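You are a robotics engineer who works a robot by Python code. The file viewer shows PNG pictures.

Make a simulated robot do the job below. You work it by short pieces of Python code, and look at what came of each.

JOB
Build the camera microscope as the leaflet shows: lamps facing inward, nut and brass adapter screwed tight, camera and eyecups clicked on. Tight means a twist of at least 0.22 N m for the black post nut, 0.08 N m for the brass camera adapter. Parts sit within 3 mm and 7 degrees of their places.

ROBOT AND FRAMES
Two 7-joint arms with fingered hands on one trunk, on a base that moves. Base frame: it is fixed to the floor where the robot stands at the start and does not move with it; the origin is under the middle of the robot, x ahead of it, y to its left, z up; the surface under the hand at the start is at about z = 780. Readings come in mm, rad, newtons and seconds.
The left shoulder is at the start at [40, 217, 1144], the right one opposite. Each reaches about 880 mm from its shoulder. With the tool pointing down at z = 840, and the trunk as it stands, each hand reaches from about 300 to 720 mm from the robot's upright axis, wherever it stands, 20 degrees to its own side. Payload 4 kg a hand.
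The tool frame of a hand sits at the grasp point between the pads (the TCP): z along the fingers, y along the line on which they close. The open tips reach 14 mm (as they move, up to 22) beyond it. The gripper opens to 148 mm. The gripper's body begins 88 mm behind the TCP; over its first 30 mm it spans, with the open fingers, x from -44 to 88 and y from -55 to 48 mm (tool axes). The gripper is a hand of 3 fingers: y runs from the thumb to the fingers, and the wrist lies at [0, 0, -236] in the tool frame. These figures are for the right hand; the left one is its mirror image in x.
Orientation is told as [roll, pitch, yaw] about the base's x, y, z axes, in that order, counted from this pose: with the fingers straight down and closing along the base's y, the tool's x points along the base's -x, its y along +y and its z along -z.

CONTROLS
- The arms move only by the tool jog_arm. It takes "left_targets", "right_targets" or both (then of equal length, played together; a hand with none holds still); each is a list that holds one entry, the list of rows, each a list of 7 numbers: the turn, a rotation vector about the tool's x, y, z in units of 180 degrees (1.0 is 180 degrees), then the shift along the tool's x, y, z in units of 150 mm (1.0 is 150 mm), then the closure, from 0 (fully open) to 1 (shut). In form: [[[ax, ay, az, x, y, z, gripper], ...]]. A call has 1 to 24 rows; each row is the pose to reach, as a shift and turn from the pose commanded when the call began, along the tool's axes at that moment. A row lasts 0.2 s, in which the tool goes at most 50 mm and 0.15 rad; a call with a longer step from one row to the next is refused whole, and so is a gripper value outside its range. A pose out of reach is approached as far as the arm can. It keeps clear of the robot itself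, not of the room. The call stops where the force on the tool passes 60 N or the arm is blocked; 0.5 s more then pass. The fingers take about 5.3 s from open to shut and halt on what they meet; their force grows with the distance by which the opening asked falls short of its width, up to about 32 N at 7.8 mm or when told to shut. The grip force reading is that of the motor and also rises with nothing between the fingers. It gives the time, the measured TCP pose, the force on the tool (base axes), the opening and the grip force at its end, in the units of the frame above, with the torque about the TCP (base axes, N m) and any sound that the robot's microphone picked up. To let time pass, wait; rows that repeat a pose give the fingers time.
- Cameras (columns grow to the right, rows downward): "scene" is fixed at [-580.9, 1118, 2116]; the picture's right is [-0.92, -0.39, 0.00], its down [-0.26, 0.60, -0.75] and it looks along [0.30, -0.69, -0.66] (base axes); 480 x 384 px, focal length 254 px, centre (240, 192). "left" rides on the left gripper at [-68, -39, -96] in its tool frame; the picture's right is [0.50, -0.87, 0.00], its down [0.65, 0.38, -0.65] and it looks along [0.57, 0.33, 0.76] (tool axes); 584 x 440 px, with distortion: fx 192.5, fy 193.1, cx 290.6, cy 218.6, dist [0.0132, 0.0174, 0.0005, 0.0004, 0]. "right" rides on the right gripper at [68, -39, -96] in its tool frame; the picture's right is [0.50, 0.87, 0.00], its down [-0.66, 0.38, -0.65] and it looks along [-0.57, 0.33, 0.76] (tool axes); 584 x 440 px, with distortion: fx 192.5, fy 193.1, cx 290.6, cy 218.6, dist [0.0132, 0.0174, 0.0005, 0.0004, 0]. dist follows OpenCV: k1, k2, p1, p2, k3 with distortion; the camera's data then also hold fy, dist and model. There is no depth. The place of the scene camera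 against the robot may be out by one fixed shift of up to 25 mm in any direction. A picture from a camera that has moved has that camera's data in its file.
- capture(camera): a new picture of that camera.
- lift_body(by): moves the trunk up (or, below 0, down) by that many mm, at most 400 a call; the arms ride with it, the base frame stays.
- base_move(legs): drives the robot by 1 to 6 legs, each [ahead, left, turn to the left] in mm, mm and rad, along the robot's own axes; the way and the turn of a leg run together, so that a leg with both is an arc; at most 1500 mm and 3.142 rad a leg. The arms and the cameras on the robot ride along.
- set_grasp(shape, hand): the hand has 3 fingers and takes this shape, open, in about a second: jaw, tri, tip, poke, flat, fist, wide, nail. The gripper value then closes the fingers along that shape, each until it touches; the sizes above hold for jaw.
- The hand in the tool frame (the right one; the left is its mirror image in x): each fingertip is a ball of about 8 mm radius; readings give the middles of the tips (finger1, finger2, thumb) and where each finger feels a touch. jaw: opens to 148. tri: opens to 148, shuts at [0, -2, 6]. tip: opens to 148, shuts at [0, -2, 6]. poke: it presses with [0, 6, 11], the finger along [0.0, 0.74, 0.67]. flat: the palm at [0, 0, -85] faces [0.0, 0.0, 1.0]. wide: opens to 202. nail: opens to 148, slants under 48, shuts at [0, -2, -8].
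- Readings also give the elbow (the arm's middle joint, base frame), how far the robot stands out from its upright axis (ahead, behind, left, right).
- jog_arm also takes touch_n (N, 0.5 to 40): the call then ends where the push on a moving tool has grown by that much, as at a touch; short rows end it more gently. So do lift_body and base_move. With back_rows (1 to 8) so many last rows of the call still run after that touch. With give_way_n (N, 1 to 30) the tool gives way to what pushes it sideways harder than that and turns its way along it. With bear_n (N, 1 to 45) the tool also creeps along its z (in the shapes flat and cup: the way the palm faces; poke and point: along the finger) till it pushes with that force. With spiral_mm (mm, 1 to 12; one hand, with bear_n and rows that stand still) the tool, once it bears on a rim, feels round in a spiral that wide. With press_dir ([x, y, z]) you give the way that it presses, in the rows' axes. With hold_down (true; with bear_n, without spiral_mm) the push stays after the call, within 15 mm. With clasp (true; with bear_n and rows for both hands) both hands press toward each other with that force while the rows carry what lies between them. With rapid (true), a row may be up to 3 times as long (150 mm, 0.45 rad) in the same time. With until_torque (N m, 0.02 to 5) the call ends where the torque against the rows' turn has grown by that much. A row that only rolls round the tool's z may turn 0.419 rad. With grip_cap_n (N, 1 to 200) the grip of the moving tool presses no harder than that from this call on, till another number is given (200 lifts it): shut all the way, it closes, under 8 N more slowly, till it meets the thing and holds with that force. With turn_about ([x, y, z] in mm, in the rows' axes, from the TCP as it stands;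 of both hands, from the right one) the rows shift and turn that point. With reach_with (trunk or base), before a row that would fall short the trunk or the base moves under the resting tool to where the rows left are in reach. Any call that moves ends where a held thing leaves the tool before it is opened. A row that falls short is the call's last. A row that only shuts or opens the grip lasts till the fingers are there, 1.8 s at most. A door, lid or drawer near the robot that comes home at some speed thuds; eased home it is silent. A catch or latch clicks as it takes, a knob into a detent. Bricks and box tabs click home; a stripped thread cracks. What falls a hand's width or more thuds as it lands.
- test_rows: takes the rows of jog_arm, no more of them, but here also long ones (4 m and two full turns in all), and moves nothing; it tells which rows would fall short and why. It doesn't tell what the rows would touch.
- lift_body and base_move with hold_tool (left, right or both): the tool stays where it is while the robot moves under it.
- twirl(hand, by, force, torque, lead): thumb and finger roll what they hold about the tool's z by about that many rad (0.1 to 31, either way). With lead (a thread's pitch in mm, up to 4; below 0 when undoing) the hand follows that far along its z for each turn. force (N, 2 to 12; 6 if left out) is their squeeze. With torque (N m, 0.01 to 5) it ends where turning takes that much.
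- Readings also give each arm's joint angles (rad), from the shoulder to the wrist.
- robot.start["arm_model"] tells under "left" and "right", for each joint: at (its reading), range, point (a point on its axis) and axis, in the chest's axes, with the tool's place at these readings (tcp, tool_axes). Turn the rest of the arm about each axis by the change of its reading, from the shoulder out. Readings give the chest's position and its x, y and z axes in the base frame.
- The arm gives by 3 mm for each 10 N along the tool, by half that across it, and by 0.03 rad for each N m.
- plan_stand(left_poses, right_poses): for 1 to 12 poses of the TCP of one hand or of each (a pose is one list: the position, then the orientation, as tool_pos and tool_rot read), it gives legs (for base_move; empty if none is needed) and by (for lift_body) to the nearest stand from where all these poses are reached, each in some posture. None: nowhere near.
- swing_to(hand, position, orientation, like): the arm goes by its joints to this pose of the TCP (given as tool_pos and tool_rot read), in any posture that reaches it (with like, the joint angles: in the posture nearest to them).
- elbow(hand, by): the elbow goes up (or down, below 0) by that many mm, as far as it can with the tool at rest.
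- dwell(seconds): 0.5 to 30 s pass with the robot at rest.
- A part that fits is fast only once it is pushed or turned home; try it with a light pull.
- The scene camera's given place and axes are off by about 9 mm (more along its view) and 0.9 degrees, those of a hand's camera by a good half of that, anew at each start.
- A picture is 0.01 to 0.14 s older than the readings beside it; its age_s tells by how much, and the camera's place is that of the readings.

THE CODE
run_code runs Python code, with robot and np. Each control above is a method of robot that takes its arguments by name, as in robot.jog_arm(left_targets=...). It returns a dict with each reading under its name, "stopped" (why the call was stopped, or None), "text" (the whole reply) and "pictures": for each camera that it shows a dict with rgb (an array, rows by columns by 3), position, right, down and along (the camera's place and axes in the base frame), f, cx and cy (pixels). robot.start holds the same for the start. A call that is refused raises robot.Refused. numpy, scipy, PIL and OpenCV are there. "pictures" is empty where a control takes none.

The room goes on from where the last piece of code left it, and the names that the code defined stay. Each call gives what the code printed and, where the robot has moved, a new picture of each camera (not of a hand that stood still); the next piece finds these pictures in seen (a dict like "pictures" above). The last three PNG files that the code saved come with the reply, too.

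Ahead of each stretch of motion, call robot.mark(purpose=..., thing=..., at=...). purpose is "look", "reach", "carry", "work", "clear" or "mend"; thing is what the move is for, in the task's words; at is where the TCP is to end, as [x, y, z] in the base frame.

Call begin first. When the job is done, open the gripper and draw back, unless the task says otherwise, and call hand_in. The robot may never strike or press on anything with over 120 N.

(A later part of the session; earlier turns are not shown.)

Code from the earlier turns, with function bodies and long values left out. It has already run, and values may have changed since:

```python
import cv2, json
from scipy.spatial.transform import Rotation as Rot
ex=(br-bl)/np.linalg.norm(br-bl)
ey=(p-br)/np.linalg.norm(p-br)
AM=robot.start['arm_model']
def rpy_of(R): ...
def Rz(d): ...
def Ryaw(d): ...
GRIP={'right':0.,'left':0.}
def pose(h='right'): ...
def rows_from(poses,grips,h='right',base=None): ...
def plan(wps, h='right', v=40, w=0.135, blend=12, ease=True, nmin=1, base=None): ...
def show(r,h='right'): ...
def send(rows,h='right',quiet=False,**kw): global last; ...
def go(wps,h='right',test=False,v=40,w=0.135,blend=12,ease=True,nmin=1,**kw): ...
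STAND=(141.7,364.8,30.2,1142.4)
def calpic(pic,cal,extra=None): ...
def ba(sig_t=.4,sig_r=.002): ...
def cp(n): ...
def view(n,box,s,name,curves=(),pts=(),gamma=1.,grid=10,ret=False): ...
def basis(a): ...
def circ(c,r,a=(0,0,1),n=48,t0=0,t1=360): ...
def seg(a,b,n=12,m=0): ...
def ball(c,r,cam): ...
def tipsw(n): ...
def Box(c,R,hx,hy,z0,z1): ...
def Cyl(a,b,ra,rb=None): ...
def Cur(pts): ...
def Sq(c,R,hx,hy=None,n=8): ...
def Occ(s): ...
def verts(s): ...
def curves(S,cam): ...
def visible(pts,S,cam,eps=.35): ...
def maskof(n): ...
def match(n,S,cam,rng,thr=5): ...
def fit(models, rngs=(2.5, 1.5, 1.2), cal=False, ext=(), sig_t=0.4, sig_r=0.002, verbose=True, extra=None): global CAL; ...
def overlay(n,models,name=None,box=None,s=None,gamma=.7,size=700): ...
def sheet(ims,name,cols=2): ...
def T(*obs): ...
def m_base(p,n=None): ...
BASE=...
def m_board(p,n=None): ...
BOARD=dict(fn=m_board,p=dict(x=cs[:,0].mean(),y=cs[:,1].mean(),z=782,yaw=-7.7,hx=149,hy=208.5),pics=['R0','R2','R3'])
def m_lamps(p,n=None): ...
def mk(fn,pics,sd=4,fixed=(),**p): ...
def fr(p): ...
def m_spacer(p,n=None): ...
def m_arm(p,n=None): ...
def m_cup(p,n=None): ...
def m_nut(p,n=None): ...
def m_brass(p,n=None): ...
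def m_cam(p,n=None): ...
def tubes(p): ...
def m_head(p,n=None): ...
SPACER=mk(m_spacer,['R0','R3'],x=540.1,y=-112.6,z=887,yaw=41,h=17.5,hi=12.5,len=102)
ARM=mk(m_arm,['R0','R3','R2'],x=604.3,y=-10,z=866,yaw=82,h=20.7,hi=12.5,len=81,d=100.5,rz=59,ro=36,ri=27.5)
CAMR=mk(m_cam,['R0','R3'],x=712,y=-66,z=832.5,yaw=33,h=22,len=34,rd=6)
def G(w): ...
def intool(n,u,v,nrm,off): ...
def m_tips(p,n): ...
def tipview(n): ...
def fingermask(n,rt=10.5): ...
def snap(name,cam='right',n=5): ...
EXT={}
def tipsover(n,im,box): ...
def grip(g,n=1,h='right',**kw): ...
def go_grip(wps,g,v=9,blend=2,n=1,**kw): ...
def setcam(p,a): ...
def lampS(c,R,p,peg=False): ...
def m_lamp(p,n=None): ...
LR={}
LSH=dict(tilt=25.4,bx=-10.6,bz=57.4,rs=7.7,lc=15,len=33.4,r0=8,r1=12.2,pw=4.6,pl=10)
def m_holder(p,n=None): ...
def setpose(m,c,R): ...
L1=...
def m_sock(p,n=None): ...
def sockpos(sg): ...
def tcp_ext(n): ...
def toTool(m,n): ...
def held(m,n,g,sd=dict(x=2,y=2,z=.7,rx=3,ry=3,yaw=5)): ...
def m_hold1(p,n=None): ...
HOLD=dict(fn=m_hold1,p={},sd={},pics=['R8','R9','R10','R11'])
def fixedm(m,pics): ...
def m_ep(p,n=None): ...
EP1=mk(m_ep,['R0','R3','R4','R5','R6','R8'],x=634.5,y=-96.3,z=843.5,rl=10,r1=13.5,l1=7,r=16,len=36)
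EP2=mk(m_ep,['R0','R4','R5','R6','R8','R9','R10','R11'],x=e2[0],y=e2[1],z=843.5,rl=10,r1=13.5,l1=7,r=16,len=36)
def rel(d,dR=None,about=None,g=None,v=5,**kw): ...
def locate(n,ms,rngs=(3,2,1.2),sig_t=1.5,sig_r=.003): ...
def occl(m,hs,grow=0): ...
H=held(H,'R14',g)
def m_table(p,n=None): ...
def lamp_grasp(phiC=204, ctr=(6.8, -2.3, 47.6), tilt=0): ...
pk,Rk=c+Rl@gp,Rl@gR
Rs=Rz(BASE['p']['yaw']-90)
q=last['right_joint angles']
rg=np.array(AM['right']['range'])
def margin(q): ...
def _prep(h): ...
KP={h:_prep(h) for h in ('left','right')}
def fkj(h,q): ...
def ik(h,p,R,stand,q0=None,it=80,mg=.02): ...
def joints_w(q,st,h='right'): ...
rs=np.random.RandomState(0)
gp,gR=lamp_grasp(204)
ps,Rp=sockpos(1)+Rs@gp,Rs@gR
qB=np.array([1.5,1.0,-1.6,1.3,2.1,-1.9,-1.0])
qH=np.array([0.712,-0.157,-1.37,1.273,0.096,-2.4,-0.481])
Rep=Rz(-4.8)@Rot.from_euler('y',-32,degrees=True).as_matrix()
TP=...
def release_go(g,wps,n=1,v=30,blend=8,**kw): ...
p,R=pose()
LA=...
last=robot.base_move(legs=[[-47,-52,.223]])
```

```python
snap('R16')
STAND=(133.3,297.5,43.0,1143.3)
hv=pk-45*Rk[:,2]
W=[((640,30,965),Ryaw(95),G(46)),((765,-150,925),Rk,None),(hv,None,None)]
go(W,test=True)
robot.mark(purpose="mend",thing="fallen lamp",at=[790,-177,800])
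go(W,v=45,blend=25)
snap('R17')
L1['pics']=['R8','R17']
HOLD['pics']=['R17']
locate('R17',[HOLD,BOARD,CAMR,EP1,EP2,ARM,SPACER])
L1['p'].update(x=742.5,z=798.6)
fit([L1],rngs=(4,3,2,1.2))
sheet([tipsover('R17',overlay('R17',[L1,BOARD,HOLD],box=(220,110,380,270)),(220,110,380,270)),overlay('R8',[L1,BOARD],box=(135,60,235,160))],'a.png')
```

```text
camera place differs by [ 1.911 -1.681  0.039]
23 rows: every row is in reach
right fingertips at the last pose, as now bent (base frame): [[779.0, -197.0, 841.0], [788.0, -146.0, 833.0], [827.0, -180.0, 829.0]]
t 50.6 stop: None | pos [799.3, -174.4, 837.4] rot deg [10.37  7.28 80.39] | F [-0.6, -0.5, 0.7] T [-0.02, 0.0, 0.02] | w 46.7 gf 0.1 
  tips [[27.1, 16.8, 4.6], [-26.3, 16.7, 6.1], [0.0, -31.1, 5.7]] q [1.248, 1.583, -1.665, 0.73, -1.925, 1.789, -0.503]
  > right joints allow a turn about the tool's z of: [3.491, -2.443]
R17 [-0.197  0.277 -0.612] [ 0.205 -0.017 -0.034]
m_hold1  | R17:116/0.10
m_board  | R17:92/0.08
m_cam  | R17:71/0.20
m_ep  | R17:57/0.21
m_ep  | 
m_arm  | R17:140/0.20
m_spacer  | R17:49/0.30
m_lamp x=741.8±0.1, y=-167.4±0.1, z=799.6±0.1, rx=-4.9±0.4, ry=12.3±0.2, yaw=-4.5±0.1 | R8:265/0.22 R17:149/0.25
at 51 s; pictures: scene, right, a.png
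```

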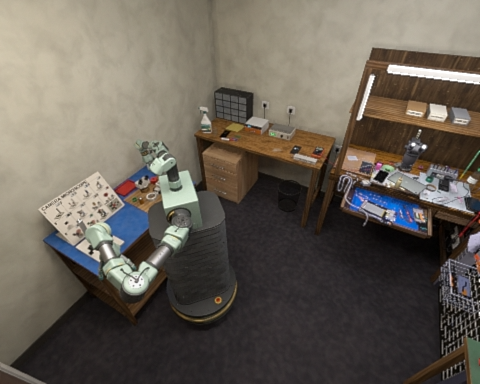

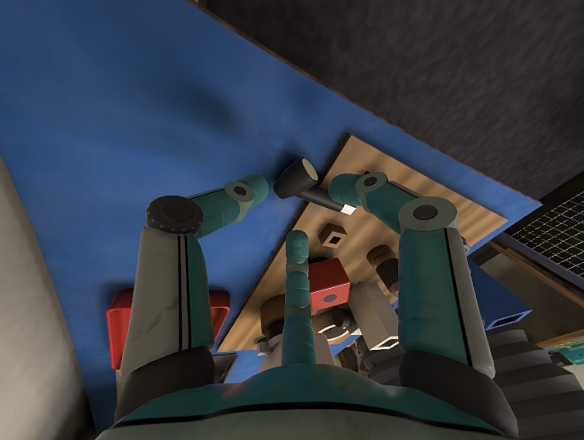

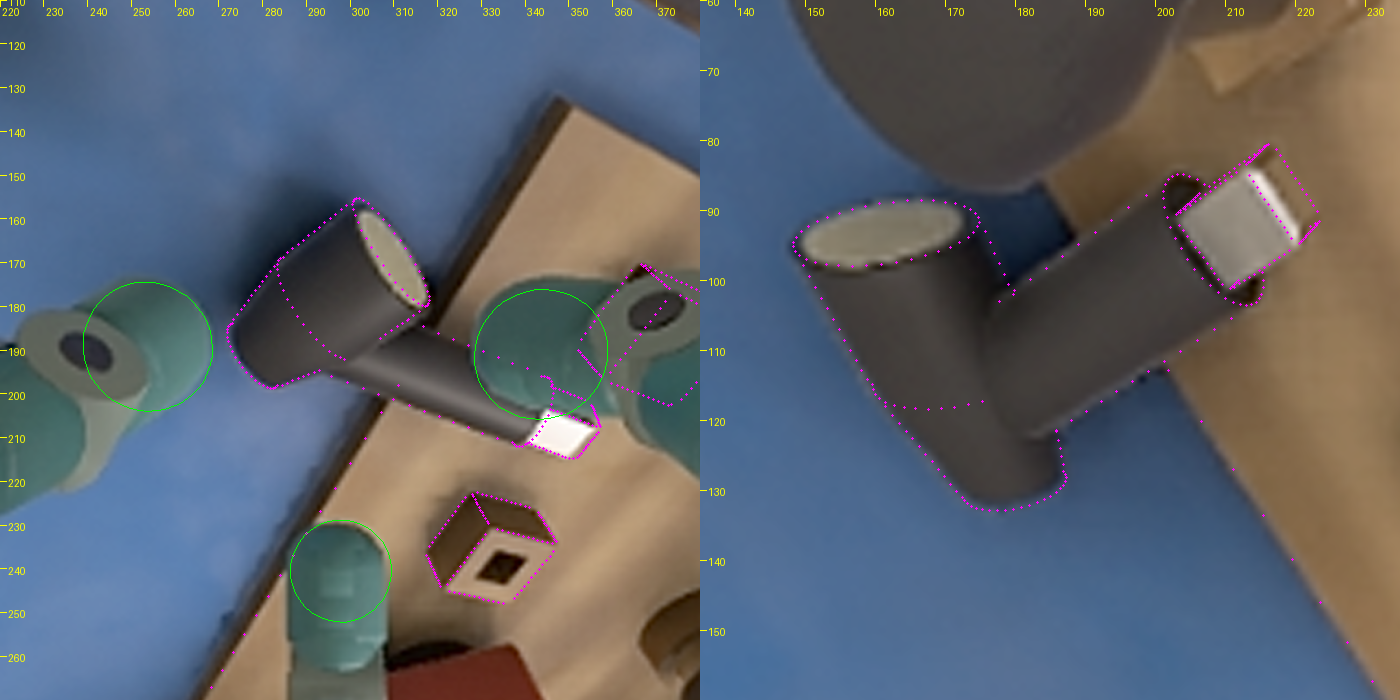

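```python
c,R,L=fr(L1['p']);Rl=R@LR[1]['R0']
gp,gR=lamp_grasp(204,ctr=(6.8,-1.5,47.6),tilt=-1)
pk,Rk=c+Rl@gp,Rl@gR; print(pk,np.degrees(rpy_of(Rk)))
for rr in (28,21.6): print([np.round(pk+Rk@[rr*np.cos(a),rr*np.sin(a),6],1) for a in np.radians([30,150,270])])
e=EXT['R17'][:3]
go([(pk-e-20*Rk[:,2],Rk,G(40)),(pk-e,None,None)],v=5,blend=3,touch_n=2.5)
snap('R18');locate('R18',[HOLD,BOARD,CAMR,EP1,ARM,SPACER,L1])
t,Rt=tcp_ext('R18');print(t-pk,[np.round(Rl.T@(t+Rt@np.array(x)-c),1) for x in last['right_fingertips']])
tipsover('R18',overlay('R18',[L1,BOARD,HOLD],box=(220,130,380,290),size=900),(220,130,380,290)).save('a.png')
```

```text
[ 789.325 -177.147  797.763] [10.301  6.877 80.735]
[array([ 770.7, -198.9,  797.3]), array([ 778.5, -151.4,  791.5]), array([ 815.2, -182.7,  786.9])]
[array([ 774.7, -194.1,  796.1]), array([ 780.7, -157.4,  791.6]), array([ 809.1, -181.6,  788.1])]
t 53.0 stop: None | pos [790.7, -174.1, 800.8] rot deg [10.54  6.76 80.9 ] | F [0.2, 0.7, 0.5] T [0.01, -0.01, -0.01] | w 40.2 gf 0.1 
  tips [[23.7, 14.3, 5.7], [-23.9, 13.7, 5.7], [0.3, -28.4, 5.5]] q [1.145, 1.573, -1.752, 0.747, -1.7, 1.618, -0.445]
  > right joints allow a turn about the tool's z of: [3.316, -2.443]
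camera place differs by [ 2.235 -1.198  0.823]
R18 [-0.954  0.135 -0.599] [0.157 0.116 0.029]
m_hold1  | R18:101/0.12
m_board  | R18:70/0.11
m_cam  | R18:74/0.22
m_ep  | R18:18/0.21
m_arm  | R18:79/0.23
m_spacer  | R18:81/0.28
m_lamp  | R18:192/0.33
[0.421 3.182 2.438] [array([26. , -4.2, 30.6]), array([-21.3,  -4.5,  36. ]), array([ 7. , -5.1, 75.4])]
at 53 s; pictures: scene, right, a.png
```

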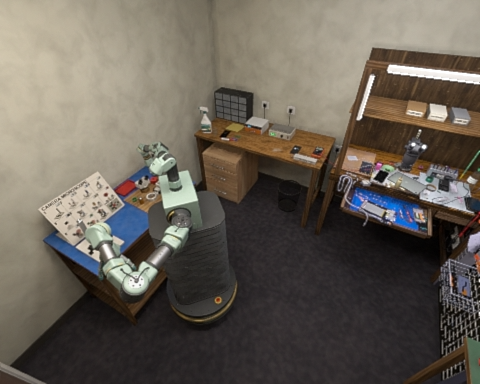

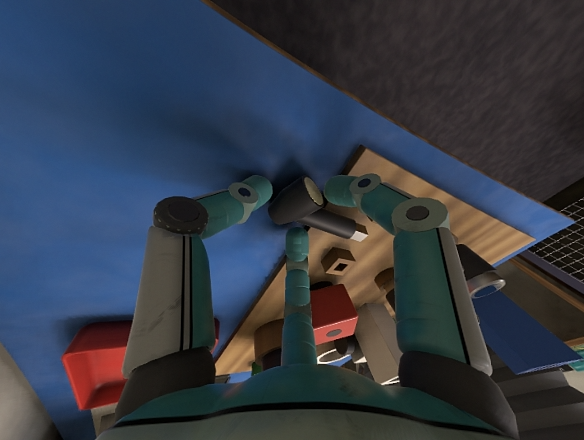

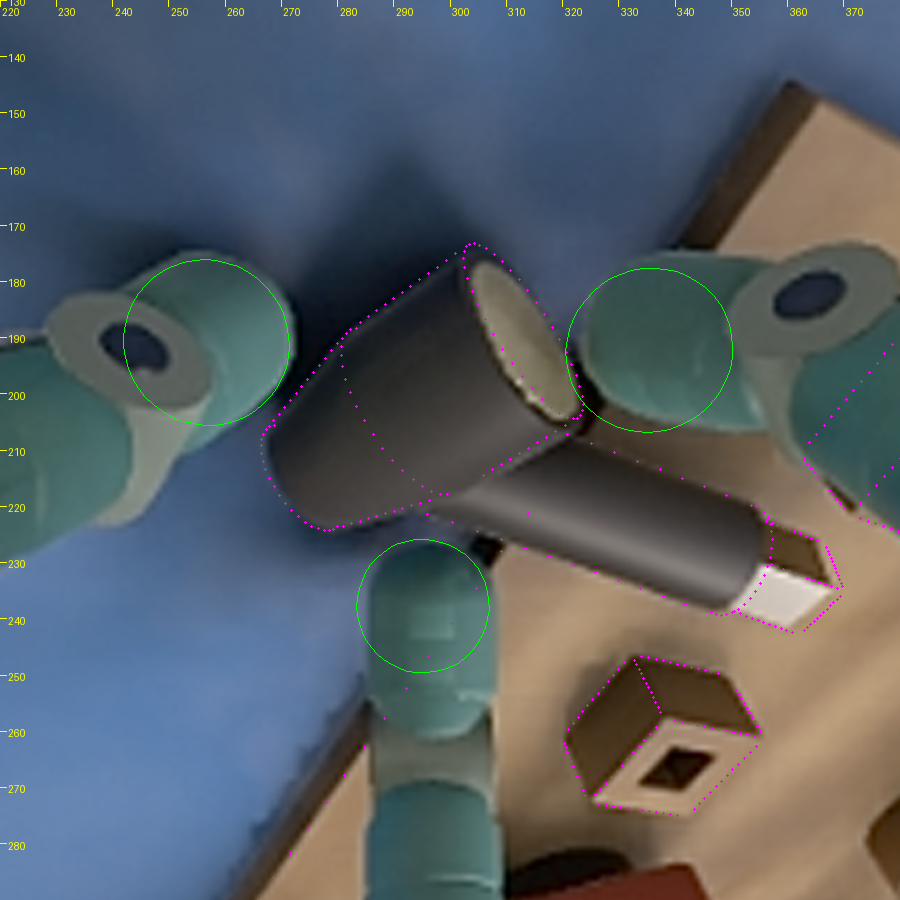

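```python
p,R=pose()
go([(p+[-.3,-3,-1.5],R,None),(p+[-.3,-3,-5],R,None)],v=1.6,blend=0,touch_n=1.8)
snap('R19');locate('R19',[HOLD,BOARD,CAMR,EP1,ARM,SPACER,L1])
t,Rt=tcp_ext('R19');print(t-pk,[np.round(Rl.T@(t+Rt@np.array(x)-c),1) for x in last['right_fingertips']])
```

```text
t 54.5 stop: stopped in row 5 (right hand): the force on the tool changed by as much as was asked; the commanded pose now lies on the row's line, as far along as the tool got | pos [789.6, -177.7, 799.8] rot deg [10.43  6.76 80.9 ] | F [0.1, -0.4, 0.3] T [0.03, -0.02, 0.0] | w 39.9 gf 0.1 
  tips [[23.7, 14.3, 5.7], [-23.9, 13.7, 5.7], [0.3, -28.4, 5.5]] q [1.136, 1.569, -1.756, 0.733, -1.684, 1.613, -0.457]
  > right_touch: [-, -, [-5.3, -30.0, 15.6]]
  > right joints allow a turn about the tool's z of: [3.491, -2.443]
  > stopped in row 5 (right hand): the force on the tool changed by as much as was asked; the commanded pose now lies on the row's line, as far along as the tool got
camera place differs by [ 2.165 -3.058 -0.267]
R19 [-0.158  0.567  0.082] [ 0.295 -0.191 -0.047]
m_hold1  | R19:111/0.16
m_board  | R19:63/0.11
m_cam  | R19:72/0.19
m_ep  | R19:19/0.17
m_arm  | R19:77/0.26
m_spacer  | R19:80/0.28
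m_lamp  | R19:187/0.35
[0.117 0.014 2.119] [array([29.1, -3.4, 30.7]), array([-18.2,  -3.9,  36.1]), array([10.1, -4.6, 75.5])]
at 54 s; pictures: scene, right
```

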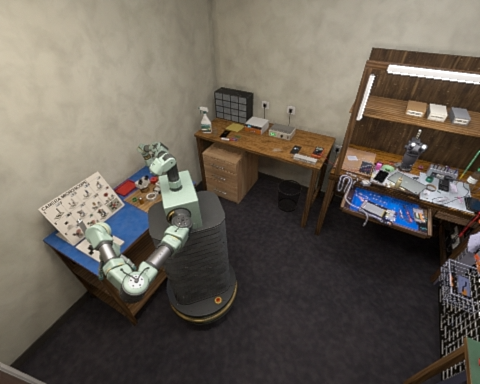

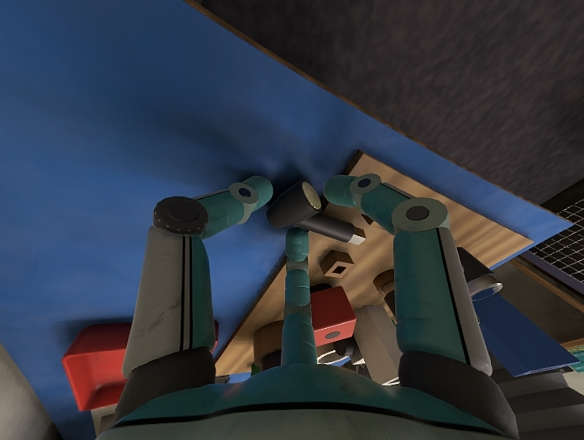

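```python
p,R=pose(); R2_=Rot.from_euler('x',-2.5,degrees=True).as_matrix()@R
send(rows_from([(p+[0,0,-.3],R2_),(p+[0,0,-1.2],R2_),(p+[0,0,-1.2],R2_),(p+[0,0,-1.2],R2_)],[G(34),G(34),1,1]),grip_cap_n=6)
snap('R20')
tipsover('R20',overlay('R20',[L1,BOARD,HOLD],box=(220,130,380,290),size=900),(220,130,380,290)).save('a.png')
```

```text
t 55.7 stop: None | pos [789.9, -177.5, 799.0] rot deg [ 9.8   9.   80.84] | F [-0.7, 0.5, -0.1] T [0.02, 0.0, 0.0] | w 34.2 gf 6.1 
  tips [[18.2, 10.4, 4.2], [-18.6, 10.2, 4.6], [0.2, -21.1, 4.5]] q [1.14, 1.576, -1.749, 0.778, -1.737, 1.593, -0.393]
  > right_mean force: [-0.16, 0.06, 0.26]
  > right_touch: [[12.1, 8.0, 4.2], [-13.2, 9.3, 4.4], [-0.3, -15.4, 6.0]]
  > right joints allow a turn about the tool's z of: [3.316, -2.618]
at 56 s; pictures: scene, right, a.png
```

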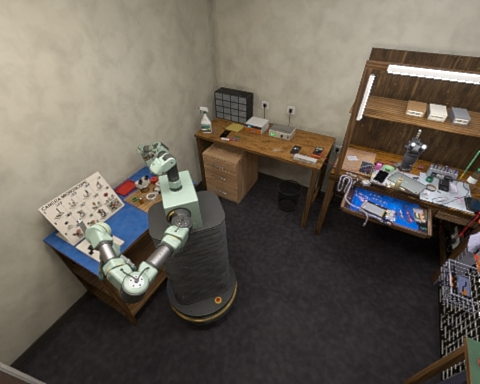

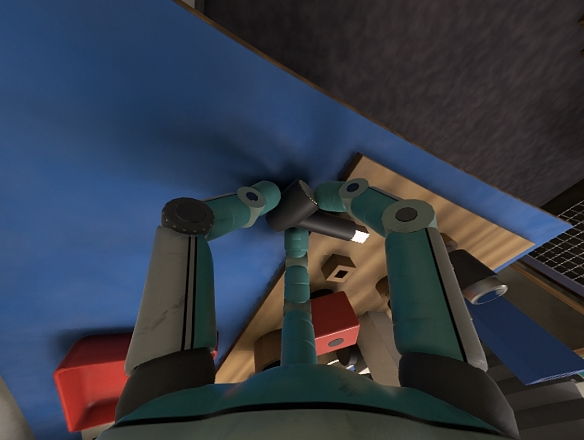

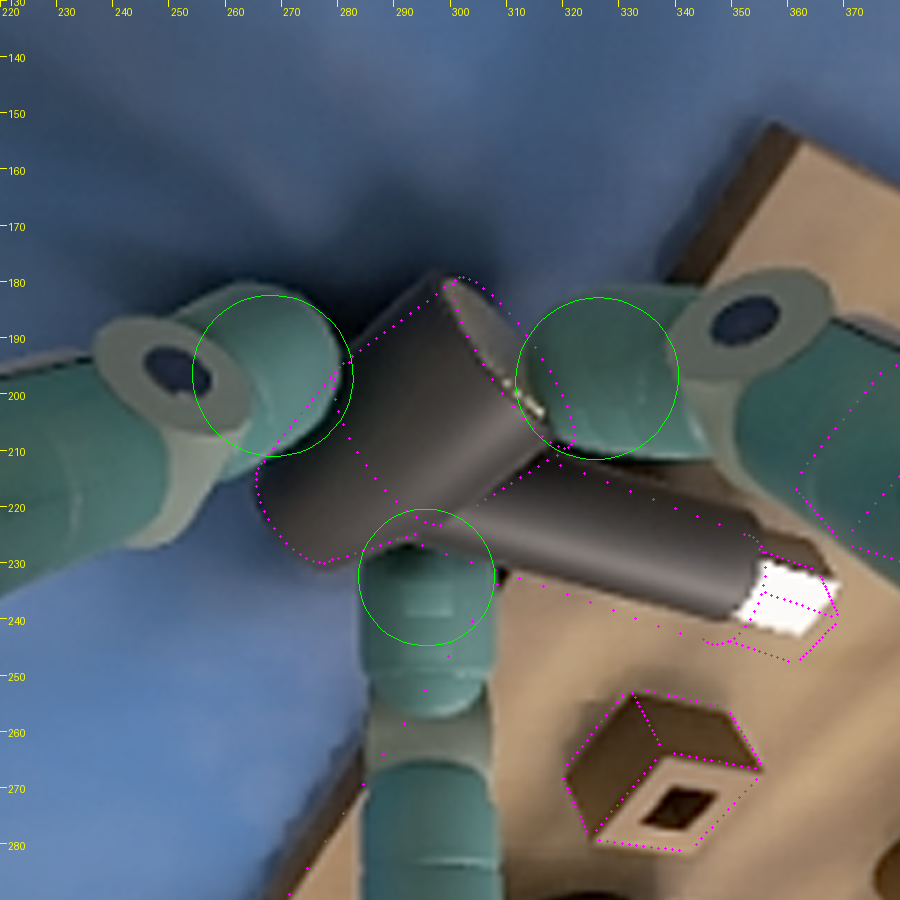

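```python
p,R=pose();g=toTool(L1,'R20')
go([(p+[0,0,25],R,None)],v=7)
snap('R21')
H=held(L1,'R21',g,sd=dict(x=3,y=3,z=3,rx=6,ry=6,yaw=6));H['p']['y']-=2;H['p']['rx']+=8;H['p']['z']-=1
fit([H],rngs=(5,4,3,2,1.2)); g=toTool(H,'R21'); gl=(g[0],g[1]@LR[1]['R0']); print(gl)
print([np.round(gl[1].T@(np.array(x)-gl[0]),1) for x in last['right_fingertips']],[np.round(gl[1].T@(np.array(x)-gl[0]),1) for x in last['right_touch']])
tipsover('R21',overlay('R21',[H],box=(220,130,380,290),size=900),(220,130,380,290)).save('a.png')
```

```text
t 57.3 stop: None | pos [788.7, -179.6, 823.8] rot deg [ 9.8   9.   80.84] | F [-0.8, 0.4, -0.3] T [0.0, 0.01, -0.05] | w 33.5 gf 6.0 
  tips [[18.2, 10.4, 4.2], [-18.6, 10.2, 4.6], [0.2, -21.1, 4.5]] q [1.182, 1.618, -1.674, 0.826, -1.869, 1.691, -0.407]
  > right_touch: [[12.1, 7.9, 4.5], [-12.6, 8.9, 5.2], [0.5, -16.4, 6.6]]
  > right joints allow a turn about the tool's z of: [3.316, -2.443]
camera place differs by [ 0.259 -2.666  1.255]
m_lamp x=741.6±0.2, y=-171.8±0.2, z=822.2±0.2, rx=4.8±0.8, ry=5.7±0.5, yaw=-4.3±0.3 | R21:108/0.20
(array([-0.426, 46.786,  9.683]), array([[ 0.97 , -0.221, -0.1  ],
       [-0.115, -0.056, -0.992],
       [ 0.214,  0.974, -0.079]]))
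[array([21.1, -7.4, 34.7]), array([-14.5,   1.1,  38.5]), array([ 7.3, -1.4, 67.7])] [array([15.5, -5.7, 37.7]), array([-8.4,  0.4, 39.1]), array([ 7.5,  0.3, 62.8])]
at 57 s; pictures: scene, right, a.png
```

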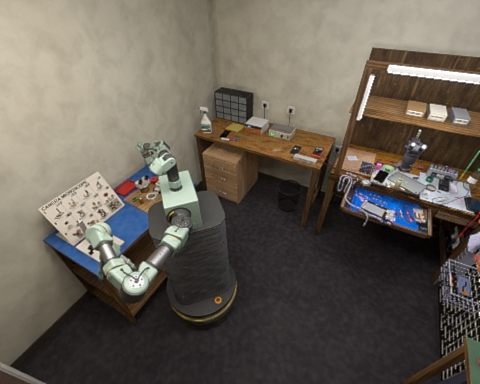

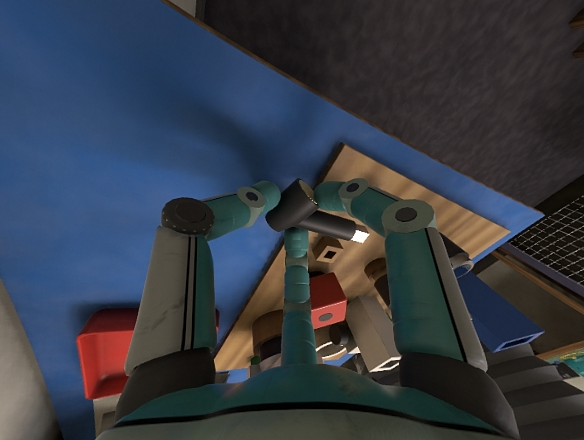

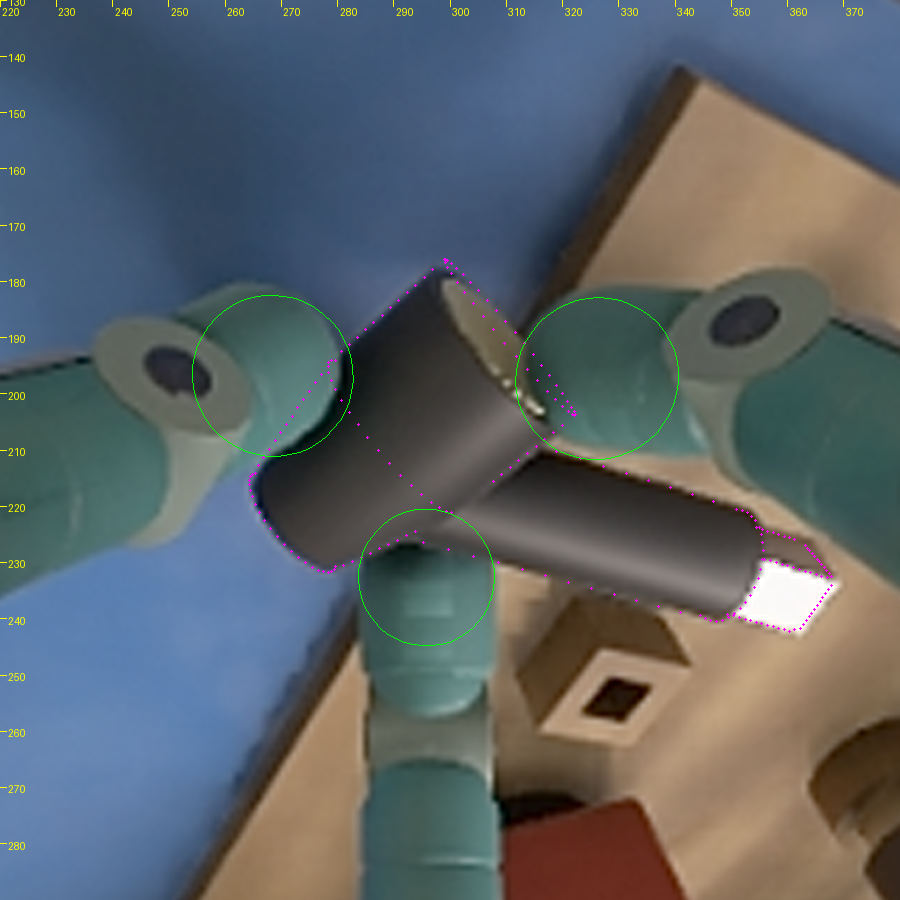

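```python
def lampS(c,R,p,peg=False):
    t=np.radians(p['tilt']);a=R@np.array([np.cos(t),0,-np.sin(t)]); b=c+R@[p['bx'],0,p['bz']]
    S=[Cyl(c,c+R@[0,0,48],p['rs']),Cyl(b,b+a*p['lc'],p['r0'],p['r1']),Cyl(b+a*p['lc'],b+a*p['len'],p['r1'],p.get('r2',p['r1']))]
    if peg: S.append(Box(c,R,p['pw'],p['pw'],-p['pl'],0))
    return S
L1['p']['r2']=11.7
L1b=dict(fn=m_lamp,p=dict(L1['p']),pics=['R8','R17','R18','R19'],sd={k:2 for k in L1['p'] if k not in('id','peg')})
fit([L1b],rngs=(2,1.5,1.2))
LSH.update({k:L1b['p'][k] for k in list(LSH)+['r2']})
ims=[overlay('R19',[L1b],box=(255,155,375,275))]
def touchres(n,touch):
    t,Rt=tcp_ext(n); Tw=t+np.array(touch)@Rt.T
    def ex_(ps,c):
        p=ps[0];c,R,_=fr(p);R=R@LR[p['id']]['R0'] if p['id'] else R;Q=(Tw-c)@R
        tl=np.radians(p['tilt']);a=np.array([np.cos(tl),0,-np.sin(tl)]);b=np.array([p['bx'],0,p['bz']])
        s=(Q[2]-b)@a
        return np.array([(Q[0]-b)@a-p['len'],np.linalg.norm(Q[1][:2])-p['rs'],np.linalg.norm(Q[2]-b-s*a)-np.interp(s,[0,p['lc'],p['len']],[p['r0'],p['r1'],p['r2']])])/.5
    return ex_
TCH=[[12.1,7.95,4.35],[-12.9,9.1,4.8],[.1,-15.9,6.3]]
locate('R20',[HOLD,BOARD,CAMR,EP1,ARM,SPACER]);fingermask('R20',8);fingermask('R21',8)
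for drx in (0,10):
    H=dict(fn=m_lamp,p=dict(L1b['p']),pics=['R20'],sd=dict(x=3,y=3,z=2,rx=10,ry=3,yaw=6));H['p']['y']-=2.5;H['p']['rx']+=drx;H['p']['x']+=.7
    fit([H],rngs=(4,3,2,1.2,1.2));print(touchres('R20',TCH)([H['p']],0)*.5)
    ims.append(overlay('R20',[H],box=(255,155,375,275)))
sheet(ims,'a.png')
```

```text
m_lamp x=742.4±0.1, y=-167.2±0.1, z=798.7±0.1, rx=-6.4±0.3, ry=11.6±0.1, yaw=-4.4±0.2, tilt=27.2±0.3, bx=-10.3±0.2, bz=57.4±0.1, rs=7.7±0.0, lc=15.1±0.2, len=33.9±0.1, r0=7.6±0.1, r1=12.0±0.1, pw=4.6±0.0, pl=12.6±0.2, r2=12.1±0.1 | R8:266/0.31 R17:165/0.18 R18:220/0.19 R19:216/0.19
R20 [ 0.021 -0.217 -1.1  ] [0.077 0.256 0.037]
m_hold1  | R20:104/0.11
m_board  | R20:59/0.08
m_cam  | R20:73/0.19
m_ep  | R20:10/0.21
m_arm  | R20:44/0.24
m_spacer  | R20:78/0.31
m_lamp x=744.0±0.2, y=-171.3±0.2, z=798.5±0.2, rx=0.9±0.4, ry=9.7±0.3, yaw=-1.4±0.2 | R20:125/0.20
[-0.176  0.559 -0.148]
m_lamp x=744.0±0.2, y=-171.3±0.2, z=798.5±0.2, rx=0.9±0.4, ry=9.7±0.3, yaw=-1.4±0.2 | R20:124/0.20
[-0.174  0.555 -0.142]
at 57 s; pictures: a.png
```

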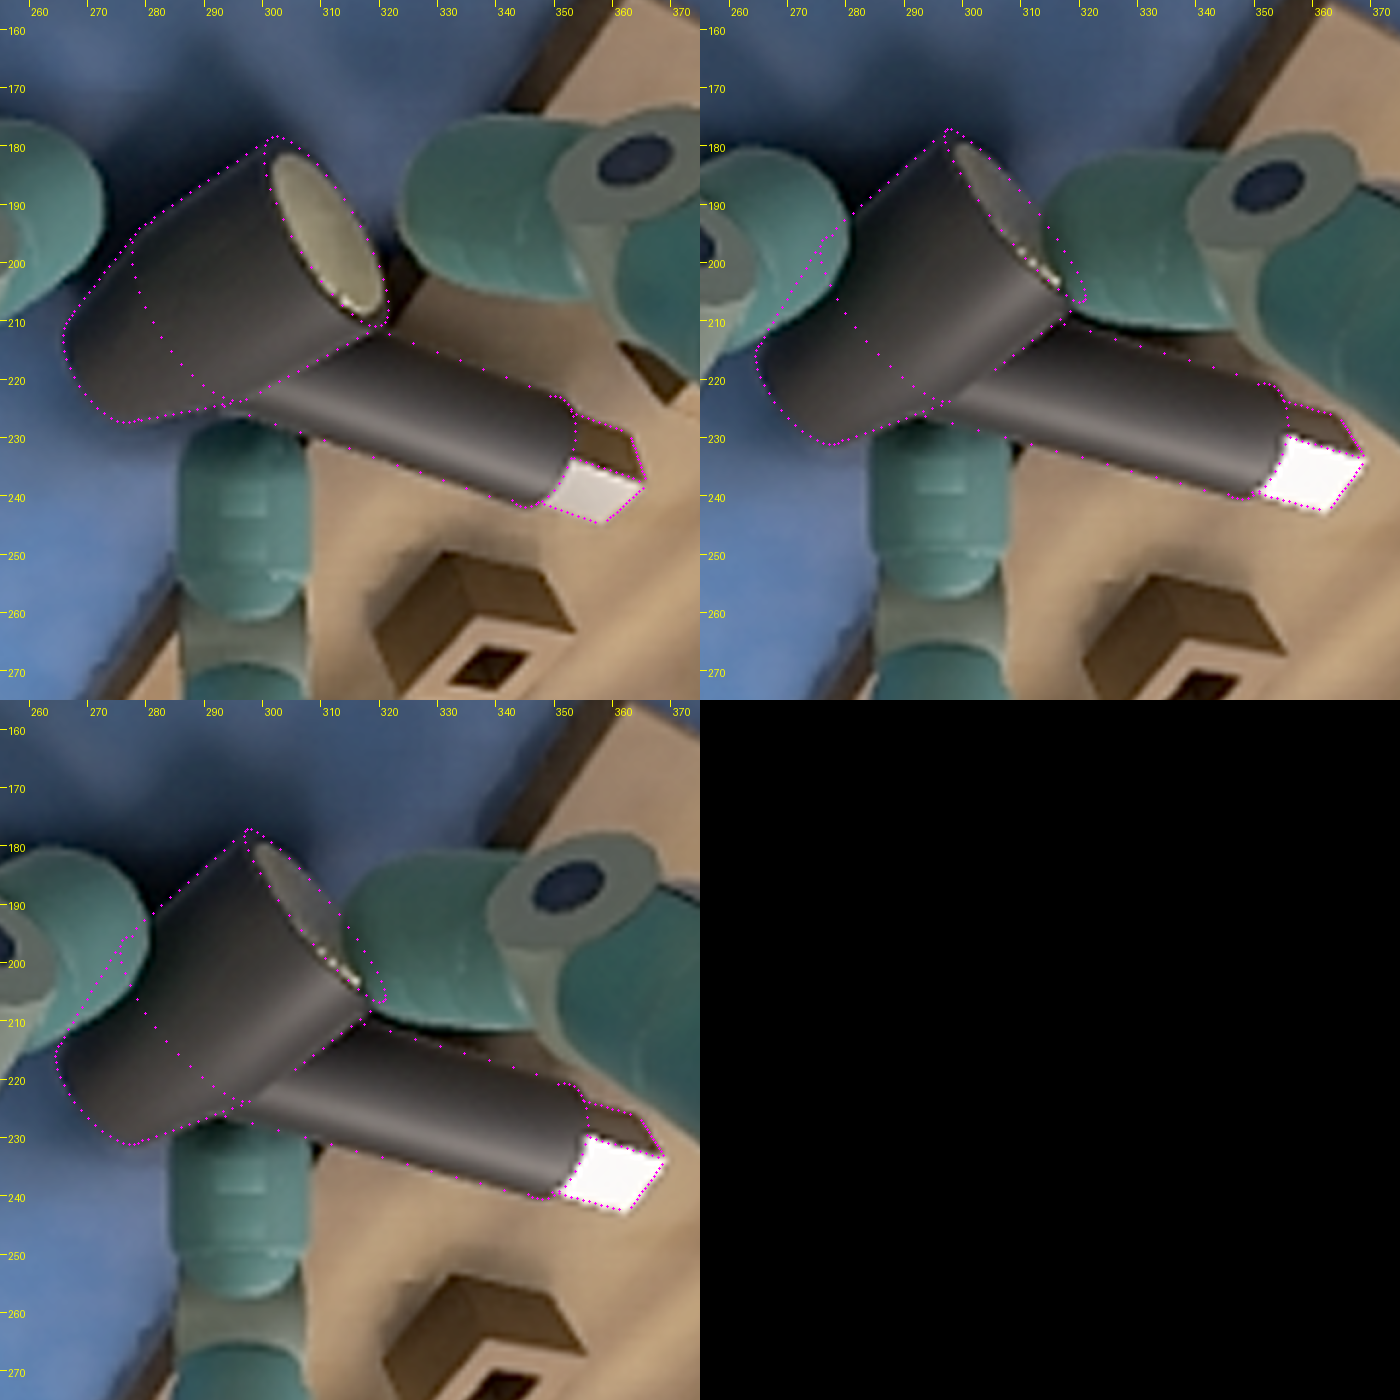

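```python
g=toTool(H,'R20'); gl=(g[0],g[1]@LR[1]['R0']); print(gl)
def tool_for(c,R,g): Rt=R@g[1].T; return np.array(c)-Rt@g[0],Rt
ps,Rp=tool_for(sockpos(1),Rs,gl); print(ps,Rp[:,2])
qn=np.array(last['right_joint angles'])
for dz in (0,40,120):
    for q0 in (qH,np.array([.5,-.25,-.95,1.27,-.7,-1.95,-1.])):
        q2,e=ik('right',ps+[0,0,dz],Rp,STAND,q0);print(dz,q2,round(e,1),joints_w(q2,STAND)[3:6].tolist())
def tcp_w(q,st=None):
    st=st or STAND;a,b,_,_=fkj('right',q);return Rz(st[2])@(a+[6,0,0])+[st[0],st[1],st[3]],Rz(st[2])@b
def swing_sim(qa,qb):
    a=tcp_w(qa)[0];b=tcp_w(qb)[0];u=(b-a)/np.linalg.norm(b-a)
    for s in np.linspace(0,1,9):
        q_=qa+s*(qb-qa);p_,R_=tcp_w(q_);d=p_-a;J=joints_w(q_,STAND);print(round(s,2),np.round(p_),np.round(R_[:,2],2),'dev',round(np.linalg.norm(d-np.clip(d@u,0,np.linalg.norm(b-a))*u)),'elbow',J[3],'wrist',J[5])
qa,e=ik('right',(740,-130,1000),Rot.from_euler('y',-25,degrees=True).as_matrix()@Ryaw(80),STAND,qn);print(qa,e)
qb,e=ik('right',(720,300,1130),Rp,STAND,np.array([1,.6,-1.2,1.8,-.7,-1.5,-1.]));print(qb,e)
swing_sim(qa,qb)
```

```text
(array([ 1.006, 45.715,  7.651]), array([[ 0.977, -0.143, -0.156],
       [-0.158, -0.005, -0.987],
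       [ 0.14 ,  0.99 , -0.027]]))
[624.472 646.058 858.176] [ 0.974 -0.223 -0.027]
0 [ 0.772 -0.245 -1.087  0.896  0.055 -2.524 -0.339] 0.0 [[419.0, 423.0, 906.0], [422.0, 512.0, 875.0], [395.0, 699.0, 865.0]]
0 [ 0.611 -0.377 -0.631  0.896 -0.737 -2.093 -0.727] 0.0 [[364.0, 422.0, 886.0], [376.0, 511.0, 859.0], [395.0, 699.0, 865.0]]
40 [ 0.786 -0.223 -1.045  1.041  0.064 -2.608 -0.416] 0.0 [[429.0, 421.0, 908.0], [429.0, 513.0, 890.0], [395.0, 699.0, 905.0]]
40 [ 0.619 -0.366 -0.641  1.042 -0.72  -2.124 -0.853] 0.1 [[368.0, 421.0, 886.0], [379.0, 513.0, 872.0], [395.0, 699.0, 905.0]]
120 [ 0.849 -0.216 -0.975  1.233  0.091 -2.73  -0.561] 0.0 [[443.0, 430.0, 926.0], [438.0, 523.0, 929.0], [395.0, 699.0, 985.0]]
120 [ 0.682 -0.369 -0.64   1.233 -0.687 -2.179 -1.062] 0.0 [[379.0, 432.0, 901.0], [388.0, 525.0, 909.0], [395.0, 699.0, 985.0]]
[ 1.444  2.244 -1.327  1.818 -2.054  1.526  0.082] 0.03506868026599827
[ 0.693  0.382 -0.393  2.493  0.223 -2.772 -1.45 ] 13.75396484789378
0.0 [ 740. -130. 1000.] [ 0.42 -0.   -0.91] dev 0 elbow [ 371. -194. 1176.] wrist [ 640. -130. 1214.]
0.12 [ 836.   76. 1065.] [ 0.62  0.42 -0.66] dev 102 elbow [ 454. -169. 1182.] wrist [ 688.  -22. 1221.]
0.25 [ 827.  277. 1152.] [ 0.51  0.82 -0.25] dev 103 elbow [ 528. -128. 1172.] wrist [ 705.   84. 1212.]
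0.38 [ 765.  397. 1252.] [0.3  0.92 0.24] dev 156 elbow [ 588.  -74. 1146.] wrist [ 695.  179. 1196.]
0.5 [ 723.  423. 1332.] [0.25 0.71 0.66] dev 233 elbow [ 629.  -12. 1106.] wrist [ 665.  256. 1177.]
0.62 [ 727.  397. 1354.] [0.44 0.36 0.82] dev 241 elbow [ 649.   54. 1056.] wrist [ 623.  311. 1161.]
0.75 [ 752.  361. 1307.] [0.74 0.06 0.67] dev 187 elbow [ 646.  120. 1001.] wrist [ 577.  346. 1149.]
0.88 [ 756.  333. 1218.] [ 0.94 -0.13  0.32] dev 96 elbow [620. 183. 947.] wrist [ 535.  364. 1142.]
1.0 [ 728.  308. 1130.] [ 0.97 -0.25 -0.03] dev 0 elbow [574. 239. 899.] wrist [ 499.  367. 1136.]
at 57 s; pictures: none, as the robot has not moved
```

```python
def ik_path(poses,q):
    Q=[]
    for p_,R_ in poses:
        q,e=ik('right',p_,R_,STAND,q);Q.append((q,e))
    return Q
qb,e=ik('right',ps+[-15,0,130],Rp,STAND,np.array([.75,-.28,-.8,1.2,-.4,-2.4,-.8]));print('qb',qb,e)
for pa,tl,yw in (((540,520,990),45,110),((520,600,1000),60,110),((500,640,1000),65,120)):
    Ra=Rot.from_euler('x',tl,degrees=True).as_matrix()@Ryaw(yw)
    p,R=pose()
    W=[(p+[-15,15,90],R,None),((630,0,985),Ryaw(90),None),(pa,Ra,None)]
    Q=ik_path(plan(W)[0],qn);qa=Q[-1][0];print('qa',qa,max(e for _,e in Q))
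    swing_sim(qa,qb)
```

```text
qb [ 0.749 -0.313 -0.802  1.263 -0.371 -2.448 -0.893] 0.013639045013673096
qa [ 2.032  0.925 -2.108  2.418 -2.376  0.798  2.002] 8.971393954870342
0.0 [540. 520. 990.] [-0.    0.71 -0.71] dev 0 elbow [ 662.  116. 1238.] wrist [ 540.  353. 1157.]
0.12 [ 450.  597. 1026.] [-0.36  0.77 -0.52] dev 122 elbow [ 670.  181. 1218.] wrist [ 535.  415. 1149.]
0.25 [ 373.  656. 1101.] [-0.62  0.77 -0.16] dev 240 elbow [ 668.  243. 1183.] wrist [ 519.  475. 1138.]
0.38 [ 343.  694. 1198.] [-0.65  0.69  0.31] dev 330 elbow [ 653.  300. 1137.] wrist [ 496.  530. 1124.]
0.5 [ 381.  715. 1280.] [-0.38  0.58  0.72] dev 373 elbow [ 625.  347. 1085.] wrist [ 470.  578. 1110.]
0.62 [ 472.  723. 1302.] [0.11 0.44 0.89] dev 351 elbow [ 584.  384. 1031.] wrist [ 445.  619. 1092.]
0.75 [ 571.  715. 1243.] [0.62 0.26 0.74] dev 267 elbow [531. 410. 981.] wrist [ 424.  653. 1069.]
0.88 [ 624.  688. 1121.] [0.93 0.04 0.36] dev 141 elbow [470. 426. 940.] wrist [ 404.  680. 1037.]
1.0 [609. 646. 988.] [ 0.97 -0.22 -0.03] dev 0 elbow [402. 433. 910.] wrist [380. 699. 995.]
qa [ 1.67   0.819 -1.809  2.361 -2.842  0.885  2.218] 19.093745312917616
0.0 [ 520.  600. 1000.] [-0.    0.87 -0.5 ] dev 0 elbow [ 678.  170. 1165.] wrist [ 520.  396. 1118.]
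0.12 [ 420.  648. 1024.] [-0.39  0.85 -0.36] dev 114 elbow [ 674.  223. 1137.] wrist [ 512.  449. 1110.]
0.25 [ 345.  678. 1095.] [-0.65  0.76 -0.03] dev 214 elbow [ 660.  272. 1103.] wrist [ 498.  499. 1102.]
0.38 [ 328.  696. 1191.] [-0.65  0.64  0.42] dev 288 elbow [ 637.  315. 1065.] wrist [ 480.  545. 1093.]
0.5 [ 381.  706. 1269.] [-0.34  0.51  0.79] dev 321 elbow [ 604.  353. 1025.] wrist [ 461.  586. 1083.]
0.62 [ 481.  709. 1285.] [0.16 0.37 0.91] dev 308 elbow [563. 383. 988.] wrist [ 443.  622. 1069.]
0.75 [ 578.  702. 1222.] [0.65 0.21 0.73] dev 241 elbow [514. 406. 955.] wrist [ 424.  653. 1051.]
0.88 [ 626.  680. 1107.] [0.94 0.01 0.34] dev 125 elbow [460. 423. 928.] wrist [ 404.  678. 1026.]
1.0 [609. 646. 988.] [ 0.97 -0.22 -0.03] dev 0 elbow [402. 433. 910.] wrist [380. 699. 995.]
qa [ 1.014  0.632 -1.038  2.303 -2.842  1.269  1.401] 31.66367036618239
0.0 [ 502.  640. 1001.] [-0.01  0.9  -0.43] dev 0 elbow [643. 209. 994.] wrist [ 504.  427. 1101.]
0.12 [ 427.  686. 1052.] [-0.33  0.93 -0.17] dev 102 elbow [627. 245. 974.] wrist [ 504.  467. 1091.]
0.25 [ 390.  709. 1131.] [-0.47  0.86  0.21] dev 185 elbow [606. 280. 956.] wrist [ 500.  507. 1080.]
0.38 [ 411.  716. 1208.] [-0.35  0.73  0.59] dev 239 elbow [580. 312. 941.] wrist [ 492.  545. 1068.]
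0.5 [ 482.  716. 1247.] [0.01 0.57 0.82] dev 259 elbow [550. 342. 927.] wrist [ 479.  581. 1054.]
0.62 [ 570.  711. 1226.] [0.46 0.41 0.79] dev 241 elbow [517. 369. 917.] wrist [ 462.  614. 1039.]
0.75 [ 632.  698. 1151.] [0.81 0.22 0.54] dev 173 elbow [480. 393. 911.] wrist [ 440.  646. 1024.]
0.88 [ 643.  675. 1059.] [0.98 0.   0.21] dev 83 elbow [442. 415. 908.] wrist [ 413.  674. 1009.]
1.0 [609. 646. 988.] [ 0.97 -0.22 -0.03] dev 0 elbow [402. 433. 910.] wrist [380. 699. 995.]
at 57 s; pictures: none, as the robot has not moved
```

```python
from scipy.optimize import minimize
p,R=pose()
pa=p+[-60,20,125]
qa=ik_path(plan([(pa,R,None)])[0],qn)[-1][0];print(qa)
LO=np.array([803,657,783.]);LN=np.cross(ey,ex);LN*=np.sign(LN[2])
def clear(x):
    d=x-LO;a=np.clip(d@ex,0,430);b=np.clip(d@ey,0,305);dl=np.linalg.norm(d-a*ex-b*ey)
    dp=np.linalg.norm(x-[726,570,min(x[2],985)])-17
    dh=np.linalg.norm(x-np.clip(x,[490,-200,700],[770,180,925]))
    return min(dl,dp,dh,980-x[0])
def cost(qm):
    Q=np.r_[np.linspace(qa,qm,10),np.linspace(qm,qb,10)[1:]];W_=[tcp_w(q_) for q_ in Q];c=0
    for (a,A),(b,B) in zip(W_,W_[1:]): c+=np.linalg.norm(b-a)+300*np.arccos(np.clip((np.trace(A.T@B)-1)/2,-1,1))
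    for q_,(a,A) in zip(Q,W_):
        J=(fkj('right',q_)[3]+[6,0,0])@Rz(STAND[2]).T+[STAND[0],STAND[1],STAND[3]]
        c+=3*max(0,110-clear(a))+3*max(0,140-clear(J[3]))+3*max(0,140-clear(J[5]))
    return c+100*(np.abs(qm-qa).max()+np.abs(qb-qm).max())
best=None
for q6 in (-.5,-1.):
    bd=[(a+.15,b-.15) for a,b in rg];bd[5]=(-2,-.45)
    s=minimize(cost,np.array([1.2,1.6,-1.2,1.7,-1.2,q6,-.6]),method='L-BFGS-B',bounds=bd,options=dict(eps=1e-3));print(s.fun,s.x)
    if best is None or s.fun<best.fun: best=s
qm=best.x;swing_sim(qa,qm);swing_sim(qm,qb)
```

```text
[ 1.154  1.901 -1.269  1.304 -2.259  2.148 -0.407]
3857.2845046413718 [ 1.594  0.793 -1.335  2.15   0.742 -1.479 -1.07 ]
3876.889209852191 [ 1.883  1.656 -1.511  2.277  0.61  -0.695 -1.353]
0.0 [ 729. -160.  949.] [-0.19 -0.13 -0.97] dev 0 elbow [ 495. -148. 1188.] wrist [ 774. -130. 1178.]
0.12 [813.  -4. 923.] [ 0.05  0.16 -0.99] dev 115 elbow [ 534. -124. 1166.] wrist [ 801.  -42. 1156.]
0.25 [854. 179. 953.] [ 0.19  0.55 -0.81] dev 168 elbow [ 570.  -94. 1149.] wrist [ 810.   49. 1145.]
0.38 [ 851.  341. 1035.] [ 0.21  0.86 -0.47] dev 155 elbow [ 602.  -57. 1137.] wrist [ 802.  139. 1145.]
0.5 [ 827.  451. 1133.] [ 0.21  0.97 -0.09] dev 118 elbow [ 630.  -15. 1131.] wrist [ 777.  222. 1154.]
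0.62 [ 805.  516. 1211.] [0.29 0.94 0.18] dev 105 elbow [ 652.   31. 1130.] wrist [ 737.  294. 1168.]
0.75 [ 786.  559. 1244.] [0.43 0.87 0.24] dev 98 elbow [ 668.   79. 1135.] wrist [ 685.  354. 1186.]
0.88 [ 755.  592. 1234.] [0.55 0.83 0.13] dev 62 elbow [ 676.  130. 1144.] wrist [ 625.  398. 1204.]
1.0 [ 705.  611. 1200.] [ 0.62  0.78 -0.08] dev 0 elbow [ 678.  180. 1159.] wrist [ 560.  426. 1219.]
0.0 [ 705.  611. 1200.] [ 0.62  0.78 -0.08] dev 0 elbow [ 678.  180. 1159.] wrist [ 560.  426. 1219.]
0.12 [ 719.  642. 1200.] [ 0.7   0.72 -0.01] dev 34 elbow [ 672.  230. 1129.] wrist [ 555.  473. 1201.]
0.25 [ 727.  666. 1190.] [0.77 0.63 0.05] dev 59 elbow [ 658.  276. 1094.] wrist [ 544.  517. 1178.]
0.38 [ 730.  680. 1170.] [0.85 0.52 0.07] dev 75 elbow [ 634.  317. 1056.] wrist [ 529.  558. 1152.]
0.5 [ 727.  686. 1140.] [0.92 0.38 0.07] dev 81 elbow [ 601.  353. 1018.] wrist [ 510.  595. 1123.]
0.62 [ 714.  684. 1103.] [0.97 0.24 0.05] dev 76 elbow [560. 382. 983.] wrist [ 485.  628. 1092.]
0.75 [ 691.  675. 1062.] [1.   0.08 0.01] dev 62 elbow [512. 405. 951.] wrist [ 456.  657. 1059.]
0.88 [ 656.  662. 1022.] [ 1.   -0.08 -0.02] dev 36 elbow [459. 422. 926.] wrist [ 421.  680. 1026.]
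1.0 [609. 646. 988.] [ 0.97 -0.22 -0.03] dev 0 elbow [402. 433. 910.] wrist [380. 699. 995.]
at 57 s; pictures: none, as the robot has not moved
```

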